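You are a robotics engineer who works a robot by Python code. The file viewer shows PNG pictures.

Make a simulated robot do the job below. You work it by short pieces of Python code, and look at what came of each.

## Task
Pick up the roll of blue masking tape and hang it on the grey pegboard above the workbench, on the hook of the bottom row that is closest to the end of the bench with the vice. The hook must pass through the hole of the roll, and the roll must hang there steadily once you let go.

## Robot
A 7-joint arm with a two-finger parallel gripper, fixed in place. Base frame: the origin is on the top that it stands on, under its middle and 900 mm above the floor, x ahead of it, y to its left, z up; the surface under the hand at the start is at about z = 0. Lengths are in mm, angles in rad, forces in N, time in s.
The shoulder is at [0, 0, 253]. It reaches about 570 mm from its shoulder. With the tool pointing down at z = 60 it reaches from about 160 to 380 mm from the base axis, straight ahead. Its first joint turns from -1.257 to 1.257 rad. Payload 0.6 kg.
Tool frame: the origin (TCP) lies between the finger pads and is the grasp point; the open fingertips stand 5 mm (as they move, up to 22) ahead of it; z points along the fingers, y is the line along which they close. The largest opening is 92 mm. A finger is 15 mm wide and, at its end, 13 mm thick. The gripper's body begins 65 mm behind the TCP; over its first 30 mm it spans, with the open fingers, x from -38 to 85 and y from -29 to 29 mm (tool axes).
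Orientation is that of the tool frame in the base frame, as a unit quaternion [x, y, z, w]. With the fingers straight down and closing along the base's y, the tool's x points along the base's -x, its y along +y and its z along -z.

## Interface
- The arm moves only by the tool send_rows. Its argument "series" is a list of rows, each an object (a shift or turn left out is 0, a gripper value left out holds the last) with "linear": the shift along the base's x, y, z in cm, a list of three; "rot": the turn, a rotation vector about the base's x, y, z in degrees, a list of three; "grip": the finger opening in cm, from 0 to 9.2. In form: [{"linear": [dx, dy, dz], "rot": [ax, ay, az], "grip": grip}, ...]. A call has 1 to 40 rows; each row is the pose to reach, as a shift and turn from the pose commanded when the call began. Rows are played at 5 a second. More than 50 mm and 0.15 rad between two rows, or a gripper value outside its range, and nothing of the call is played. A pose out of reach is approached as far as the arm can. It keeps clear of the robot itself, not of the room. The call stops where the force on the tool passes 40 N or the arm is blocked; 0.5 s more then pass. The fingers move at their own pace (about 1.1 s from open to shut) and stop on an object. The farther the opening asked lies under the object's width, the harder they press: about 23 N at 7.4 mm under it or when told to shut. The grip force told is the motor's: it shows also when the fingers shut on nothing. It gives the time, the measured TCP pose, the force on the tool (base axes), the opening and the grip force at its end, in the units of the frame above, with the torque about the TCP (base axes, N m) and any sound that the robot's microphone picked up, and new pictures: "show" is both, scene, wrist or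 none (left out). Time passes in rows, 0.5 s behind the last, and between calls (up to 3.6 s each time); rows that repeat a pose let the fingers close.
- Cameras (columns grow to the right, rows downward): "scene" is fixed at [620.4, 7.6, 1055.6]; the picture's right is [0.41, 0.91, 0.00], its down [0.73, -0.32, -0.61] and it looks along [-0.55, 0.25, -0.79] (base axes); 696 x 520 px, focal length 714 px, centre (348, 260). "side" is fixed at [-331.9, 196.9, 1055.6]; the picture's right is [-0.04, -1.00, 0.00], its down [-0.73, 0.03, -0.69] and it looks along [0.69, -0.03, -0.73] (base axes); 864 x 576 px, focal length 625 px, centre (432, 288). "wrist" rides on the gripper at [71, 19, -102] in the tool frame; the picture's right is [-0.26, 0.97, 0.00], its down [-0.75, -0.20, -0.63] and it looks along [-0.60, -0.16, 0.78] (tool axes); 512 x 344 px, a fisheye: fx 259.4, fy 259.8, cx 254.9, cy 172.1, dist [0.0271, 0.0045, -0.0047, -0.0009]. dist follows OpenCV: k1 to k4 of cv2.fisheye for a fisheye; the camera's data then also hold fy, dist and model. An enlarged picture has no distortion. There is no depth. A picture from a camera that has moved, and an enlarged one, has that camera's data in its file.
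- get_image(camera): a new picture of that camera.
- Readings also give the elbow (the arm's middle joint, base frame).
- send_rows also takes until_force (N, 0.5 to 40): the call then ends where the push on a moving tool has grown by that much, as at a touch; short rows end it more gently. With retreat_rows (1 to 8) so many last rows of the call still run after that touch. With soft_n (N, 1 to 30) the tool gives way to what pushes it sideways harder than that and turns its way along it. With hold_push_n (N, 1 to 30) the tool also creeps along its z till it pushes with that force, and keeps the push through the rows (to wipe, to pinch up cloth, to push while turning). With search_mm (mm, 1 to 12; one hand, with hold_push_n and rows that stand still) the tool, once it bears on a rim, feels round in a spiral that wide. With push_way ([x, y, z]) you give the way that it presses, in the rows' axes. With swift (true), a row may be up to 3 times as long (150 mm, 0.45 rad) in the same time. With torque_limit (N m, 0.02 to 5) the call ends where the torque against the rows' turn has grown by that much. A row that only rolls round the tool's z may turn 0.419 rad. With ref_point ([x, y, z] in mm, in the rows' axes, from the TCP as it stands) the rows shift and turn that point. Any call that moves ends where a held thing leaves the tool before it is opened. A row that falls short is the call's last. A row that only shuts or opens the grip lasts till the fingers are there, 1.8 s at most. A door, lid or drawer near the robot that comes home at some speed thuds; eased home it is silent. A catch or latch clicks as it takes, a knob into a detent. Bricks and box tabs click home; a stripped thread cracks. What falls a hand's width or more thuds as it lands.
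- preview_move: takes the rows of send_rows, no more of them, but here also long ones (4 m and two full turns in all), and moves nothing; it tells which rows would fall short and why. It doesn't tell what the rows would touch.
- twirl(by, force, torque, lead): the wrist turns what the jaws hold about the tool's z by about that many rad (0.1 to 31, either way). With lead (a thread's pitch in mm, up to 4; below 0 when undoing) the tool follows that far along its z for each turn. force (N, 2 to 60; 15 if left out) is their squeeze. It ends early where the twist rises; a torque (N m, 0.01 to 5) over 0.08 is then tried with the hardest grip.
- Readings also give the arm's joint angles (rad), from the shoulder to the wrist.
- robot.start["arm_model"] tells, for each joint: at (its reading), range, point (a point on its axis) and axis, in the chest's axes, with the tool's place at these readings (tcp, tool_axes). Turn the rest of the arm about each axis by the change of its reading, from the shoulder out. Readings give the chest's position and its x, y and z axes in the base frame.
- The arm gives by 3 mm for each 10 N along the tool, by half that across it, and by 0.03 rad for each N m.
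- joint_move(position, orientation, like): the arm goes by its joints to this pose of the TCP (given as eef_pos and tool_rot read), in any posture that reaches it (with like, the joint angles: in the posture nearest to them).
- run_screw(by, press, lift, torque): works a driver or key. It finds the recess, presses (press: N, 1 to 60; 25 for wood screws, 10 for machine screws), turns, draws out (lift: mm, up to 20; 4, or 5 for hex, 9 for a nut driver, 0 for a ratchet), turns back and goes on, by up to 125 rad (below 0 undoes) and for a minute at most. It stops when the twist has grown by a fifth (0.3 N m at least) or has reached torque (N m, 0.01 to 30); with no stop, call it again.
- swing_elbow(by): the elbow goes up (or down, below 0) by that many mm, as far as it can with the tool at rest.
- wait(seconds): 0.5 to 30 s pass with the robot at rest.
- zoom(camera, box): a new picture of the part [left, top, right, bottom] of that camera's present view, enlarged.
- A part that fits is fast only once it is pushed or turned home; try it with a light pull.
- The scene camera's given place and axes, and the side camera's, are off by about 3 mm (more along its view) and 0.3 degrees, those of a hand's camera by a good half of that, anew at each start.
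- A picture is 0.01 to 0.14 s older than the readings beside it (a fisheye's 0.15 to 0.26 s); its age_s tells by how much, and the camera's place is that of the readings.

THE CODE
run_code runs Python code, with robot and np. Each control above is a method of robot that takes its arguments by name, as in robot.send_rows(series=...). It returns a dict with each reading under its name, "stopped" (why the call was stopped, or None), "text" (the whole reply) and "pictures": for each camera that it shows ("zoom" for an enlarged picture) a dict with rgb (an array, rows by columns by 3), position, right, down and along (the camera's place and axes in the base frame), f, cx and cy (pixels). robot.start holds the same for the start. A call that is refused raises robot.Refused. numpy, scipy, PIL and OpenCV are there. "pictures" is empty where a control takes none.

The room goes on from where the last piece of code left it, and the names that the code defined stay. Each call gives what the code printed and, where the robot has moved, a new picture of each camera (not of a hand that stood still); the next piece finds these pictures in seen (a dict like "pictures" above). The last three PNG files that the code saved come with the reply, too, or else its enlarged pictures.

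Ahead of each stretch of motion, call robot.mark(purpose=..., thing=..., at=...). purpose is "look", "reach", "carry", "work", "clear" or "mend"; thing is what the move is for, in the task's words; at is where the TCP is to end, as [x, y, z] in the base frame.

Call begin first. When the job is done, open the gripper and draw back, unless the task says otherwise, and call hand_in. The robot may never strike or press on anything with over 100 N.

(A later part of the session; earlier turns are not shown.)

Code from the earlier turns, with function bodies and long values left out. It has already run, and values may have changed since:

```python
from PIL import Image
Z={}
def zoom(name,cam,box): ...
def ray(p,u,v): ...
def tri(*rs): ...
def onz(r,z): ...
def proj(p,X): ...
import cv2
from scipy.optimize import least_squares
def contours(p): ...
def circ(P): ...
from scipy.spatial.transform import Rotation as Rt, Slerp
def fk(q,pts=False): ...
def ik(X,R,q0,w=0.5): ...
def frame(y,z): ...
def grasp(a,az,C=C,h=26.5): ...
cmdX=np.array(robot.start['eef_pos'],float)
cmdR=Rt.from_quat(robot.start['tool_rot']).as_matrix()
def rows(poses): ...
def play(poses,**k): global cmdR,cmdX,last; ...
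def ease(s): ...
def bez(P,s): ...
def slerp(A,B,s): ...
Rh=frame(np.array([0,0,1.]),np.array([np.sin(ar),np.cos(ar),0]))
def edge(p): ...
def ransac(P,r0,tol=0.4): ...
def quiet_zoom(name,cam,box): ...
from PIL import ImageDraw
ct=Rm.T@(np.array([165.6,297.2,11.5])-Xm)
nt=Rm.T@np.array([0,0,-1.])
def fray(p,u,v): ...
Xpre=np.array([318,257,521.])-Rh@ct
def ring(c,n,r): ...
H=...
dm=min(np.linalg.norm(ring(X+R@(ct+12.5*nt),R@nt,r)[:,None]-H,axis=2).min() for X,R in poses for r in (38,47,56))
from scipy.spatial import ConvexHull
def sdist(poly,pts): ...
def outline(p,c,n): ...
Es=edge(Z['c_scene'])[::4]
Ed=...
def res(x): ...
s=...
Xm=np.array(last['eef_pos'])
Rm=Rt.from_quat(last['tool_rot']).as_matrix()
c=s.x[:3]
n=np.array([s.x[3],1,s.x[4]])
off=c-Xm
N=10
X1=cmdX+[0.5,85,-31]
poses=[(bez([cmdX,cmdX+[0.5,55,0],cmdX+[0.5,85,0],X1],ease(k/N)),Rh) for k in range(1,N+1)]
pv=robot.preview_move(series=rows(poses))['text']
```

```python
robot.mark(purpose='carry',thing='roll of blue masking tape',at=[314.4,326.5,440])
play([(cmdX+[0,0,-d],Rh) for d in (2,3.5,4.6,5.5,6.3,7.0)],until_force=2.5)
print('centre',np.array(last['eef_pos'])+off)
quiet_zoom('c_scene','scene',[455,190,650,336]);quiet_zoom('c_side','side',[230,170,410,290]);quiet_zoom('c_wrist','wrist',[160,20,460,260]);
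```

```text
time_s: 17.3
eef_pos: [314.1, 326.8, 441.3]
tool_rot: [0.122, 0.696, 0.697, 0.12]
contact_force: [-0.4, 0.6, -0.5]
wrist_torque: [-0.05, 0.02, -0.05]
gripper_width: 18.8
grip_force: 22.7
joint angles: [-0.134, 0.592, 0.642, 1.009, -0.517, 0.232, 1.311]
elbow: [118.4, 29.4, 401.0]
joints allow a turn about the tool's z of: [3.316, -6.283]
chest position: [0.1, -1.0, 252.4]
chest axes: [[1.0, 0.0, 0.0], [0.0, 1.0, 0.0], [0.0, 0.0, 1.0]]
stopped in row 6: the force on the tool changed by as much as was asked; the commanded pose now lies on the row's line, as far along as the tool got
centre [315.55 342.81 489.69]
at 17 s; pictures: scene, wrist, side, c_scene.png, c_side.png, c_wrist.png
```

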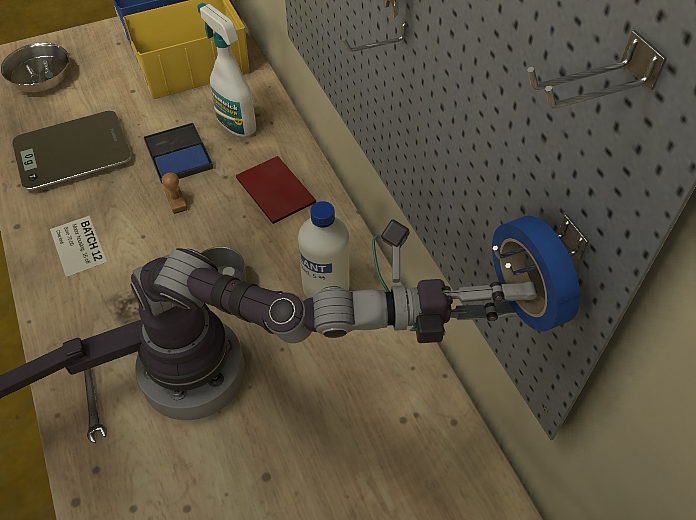

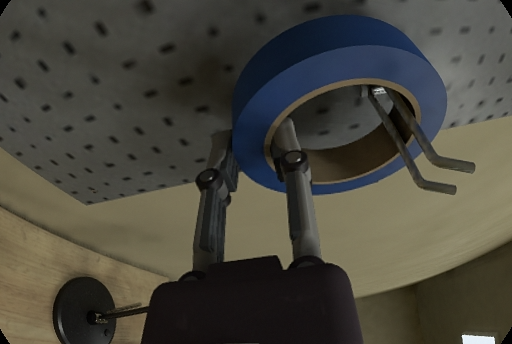

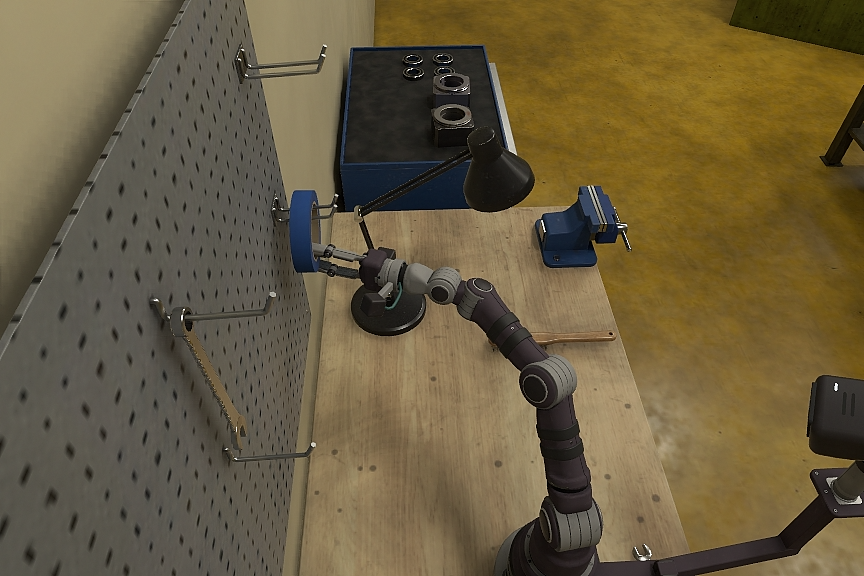

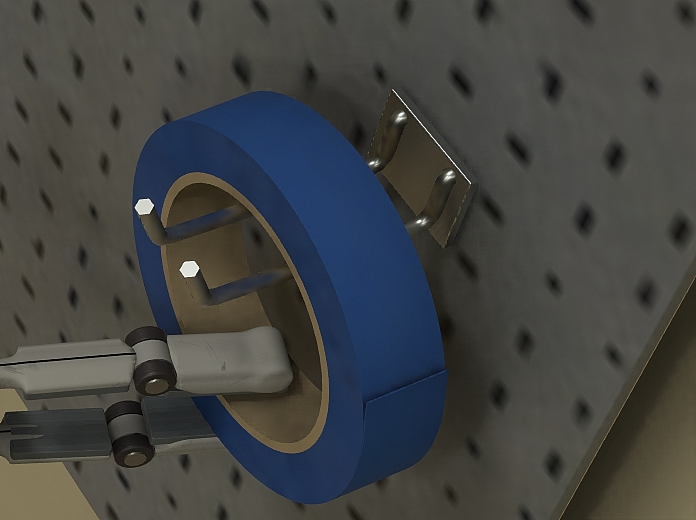

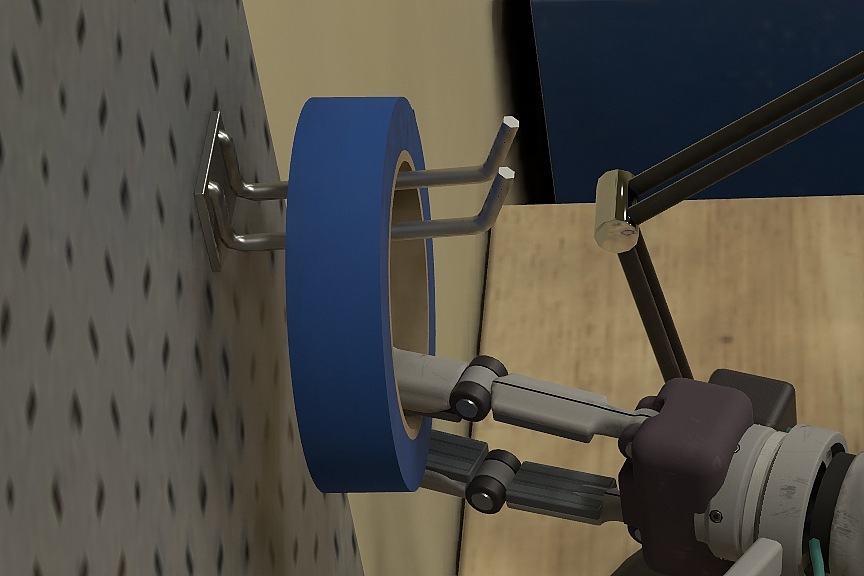

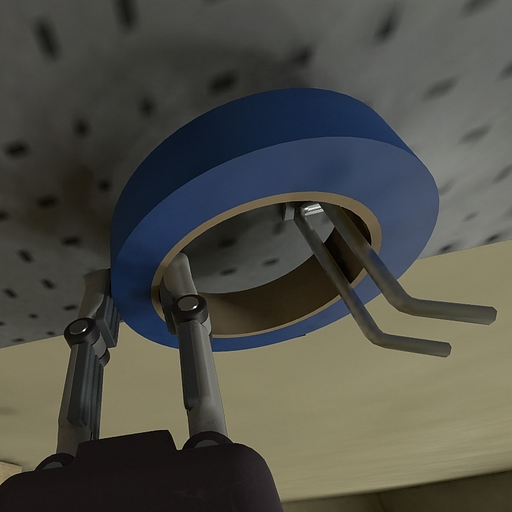

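```python
Xe=cmdX-115*Rh[:,2]+[0,0,-10]
N=9
poses=[(cmdX,cmdR,48)]+[(bez([cmdX,cmdX-70*Rh[:,2],Xe],ease(k/N)),cmdR,48 if k<5 else min(92,48+11*(k-4))) for k in range(1,N+1)]
pv=robot.preview_move(series=rows(poses))['text'];print(pv);assert pv.startswith('every')
robot.mark(purpose='clear',thing='roll of blue masking tape',at=Xe.tolist())
play(poses)
quiet_zoom('e_scene','scene',[455,190,650,336]);quiet_zoom('e_side','side',[230,170,410,290]);
```

```text
every row is in reach
time_s: 20.3
eef_pos: [273.5, 219.6, 430.9]
tool_rot: [0.123, 0.695, 0.698, 0.122]
contact_force: [0.4, 0.9, -0.2]
wrist_torque: [0.0, -0.01, 0.0]
gripper_width: 92.1
grip_force: 0.0
joint angles: [0.469, 0.175, 0.569, 1.618, -1.121, -0.002, 1.356]
elbow: [52.4, -11.6, 437.1]
joints allow a turn about the tool's z of: [1.571, -4.363]
chest position: [0.1, -1.0, 252.4]
chest axes: [[1.0, 0.0, 0.0], [0.0, 1.0, 0.0], [0.0, 0.0, 1.0]]
at 20 s; pictures: scene, wrist, side, e_scene.png, e_side.png
```

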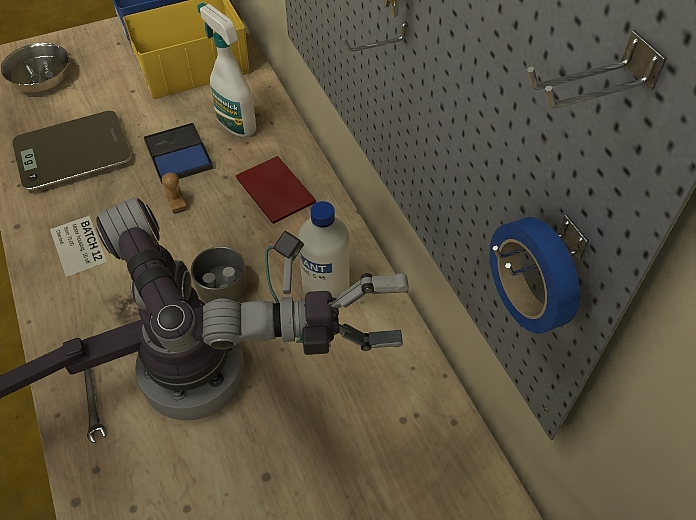

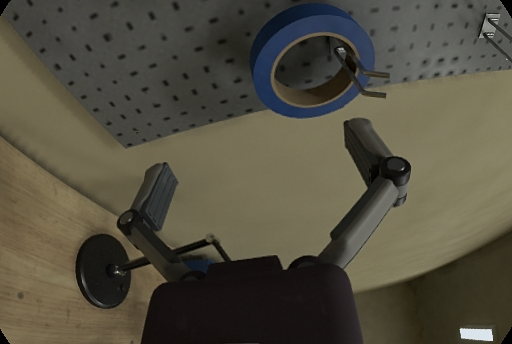

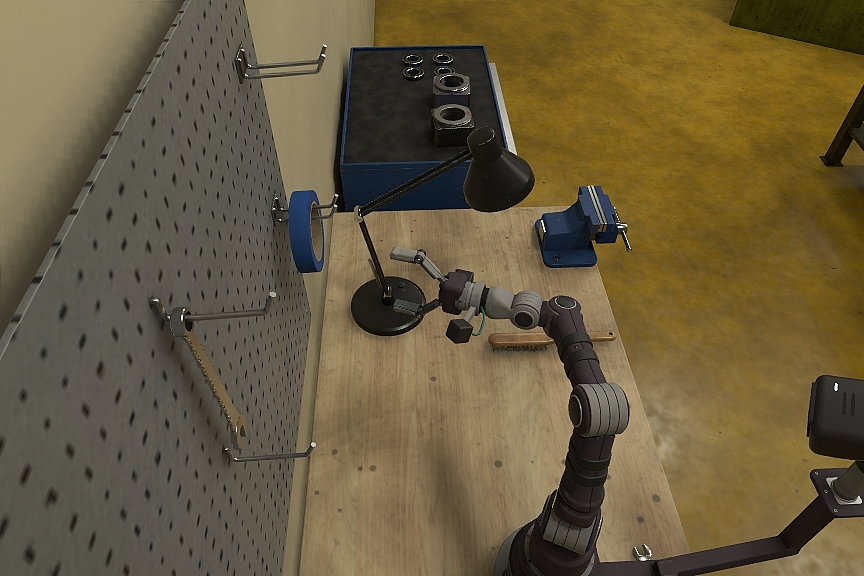

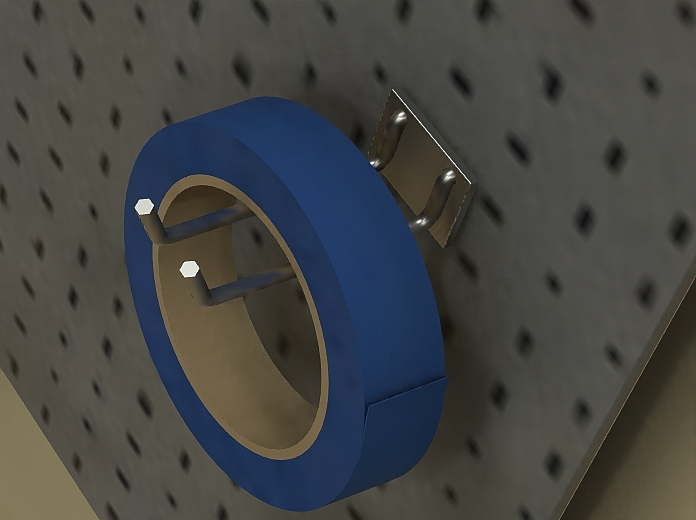

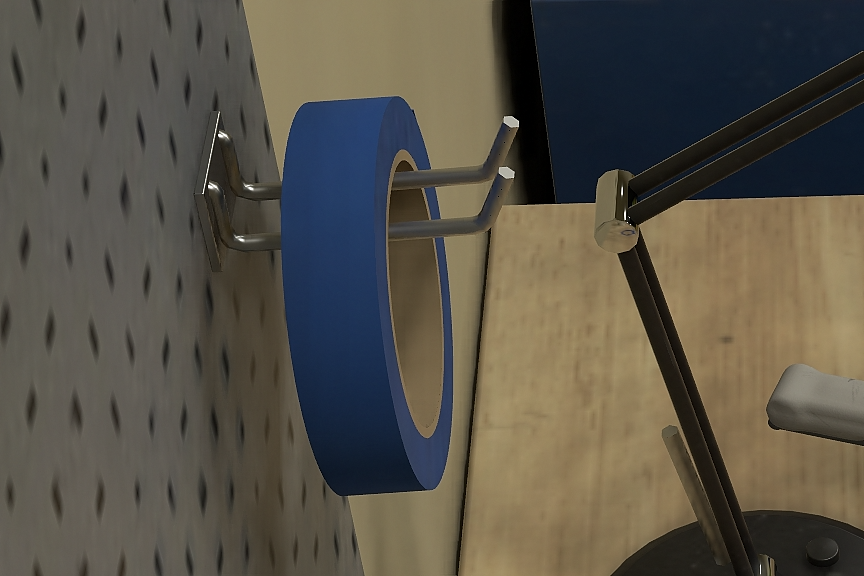

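```python
print(robot.wait(seconds=1.5)['text'])
quiet_zoom('e2_scene','scene',[455,190,650,336]);quiet_zoom('e2_side','side',[230,170,410,290])
for n in ['e_scene','e2_scene','e_side','e2_side']:
    im=Z[n]['rgb'][:,:500].astype(int);y,x=np.nonzero(im[...,2]-im[...,0]>15);print(n,x.mean().round(2),y.mean().round(2),len(x))
```

```text
time_s: 21.8
eef_pos: [273.6, 219.5, 430.9]
tool_rot: [0.123, 0.695, 0.698, 0.122]
contact_force: [0.0, -0.1, -0.9]
mean force: [0.02, -0.08, 0.11]
wrist_torque: [0.02, -0.01, 0.04]
gripper_width: 92.1
grip_force: 0.0
joint angles: [0.469, 0.176, 0.569, 1.616, -1.122, -0.002, 1.356]
elbow: [52.4, -11.6, 437.1]
chest position: [0.1, -1.0, 252.4]
chest axes: [[1.0, 0.0, 0.0], [0.0, 1.0, 0.0], [0.0, 0.0, 1.0]]
e_scene 308.36 294.37 64729
e2_scene 308.36 294.38 64733
e_side 353.82 295.96 45843
e2_side 353.81 295.98 45840
at 22 s; pictures: scene, wrist, side, e2_scene.png, e2_side.png
```

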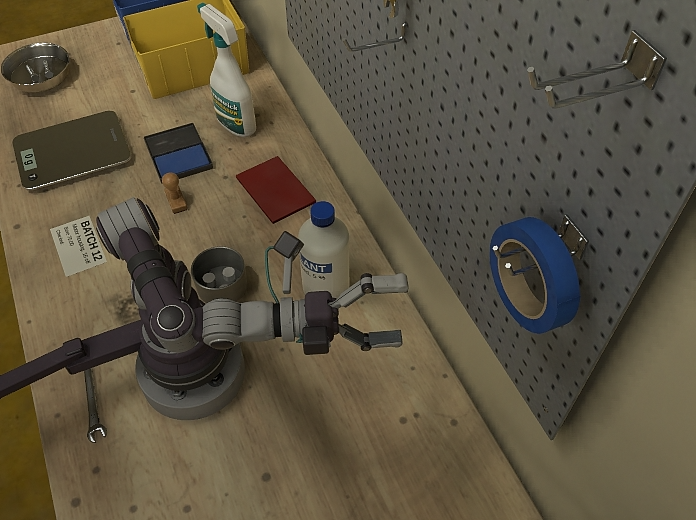

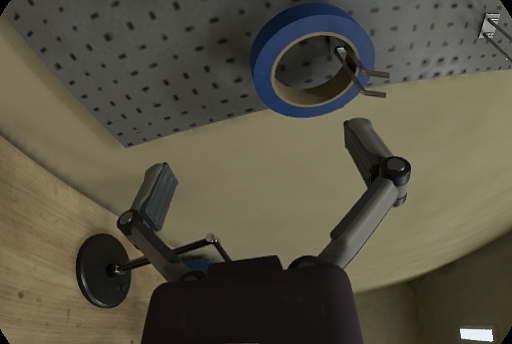

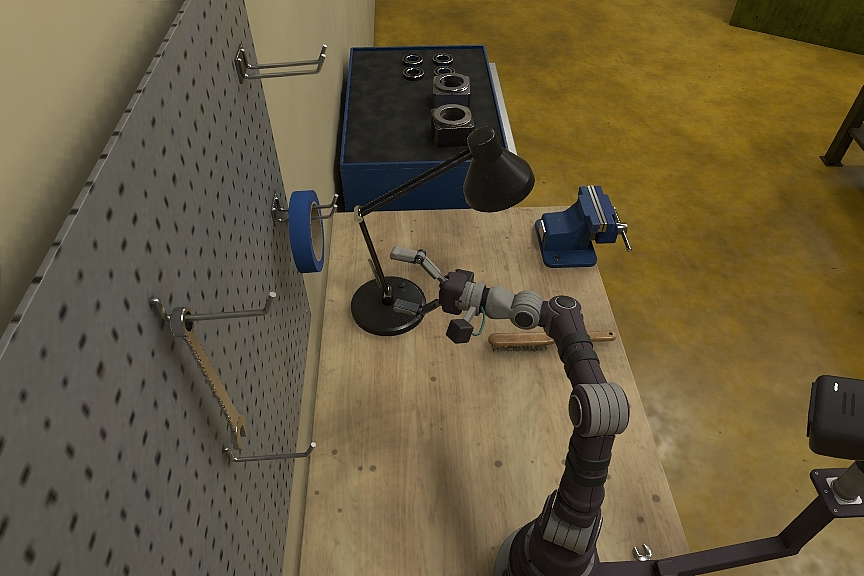

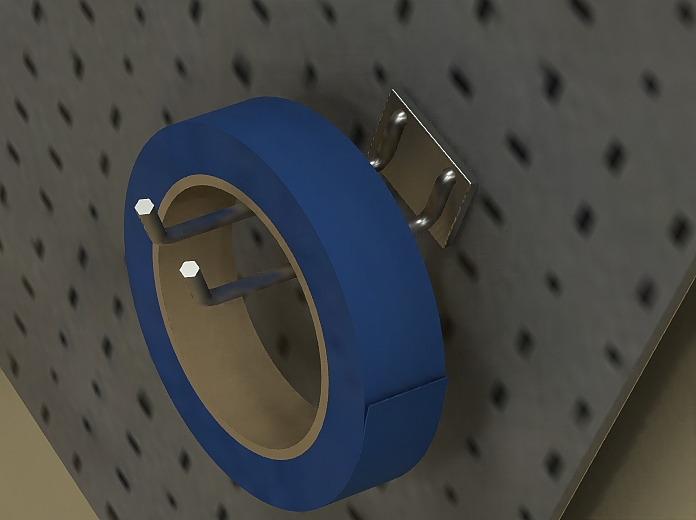

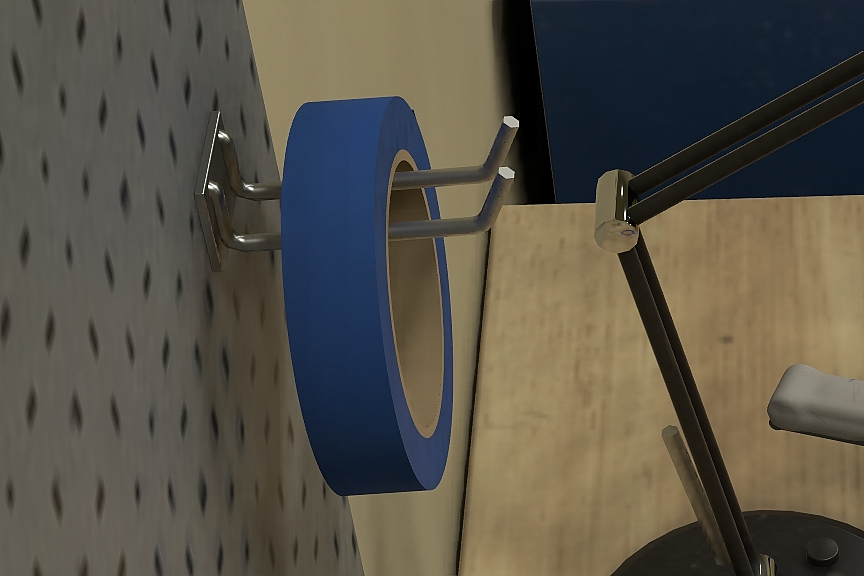

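Request:
hand_in()

```text
Handed in.
```

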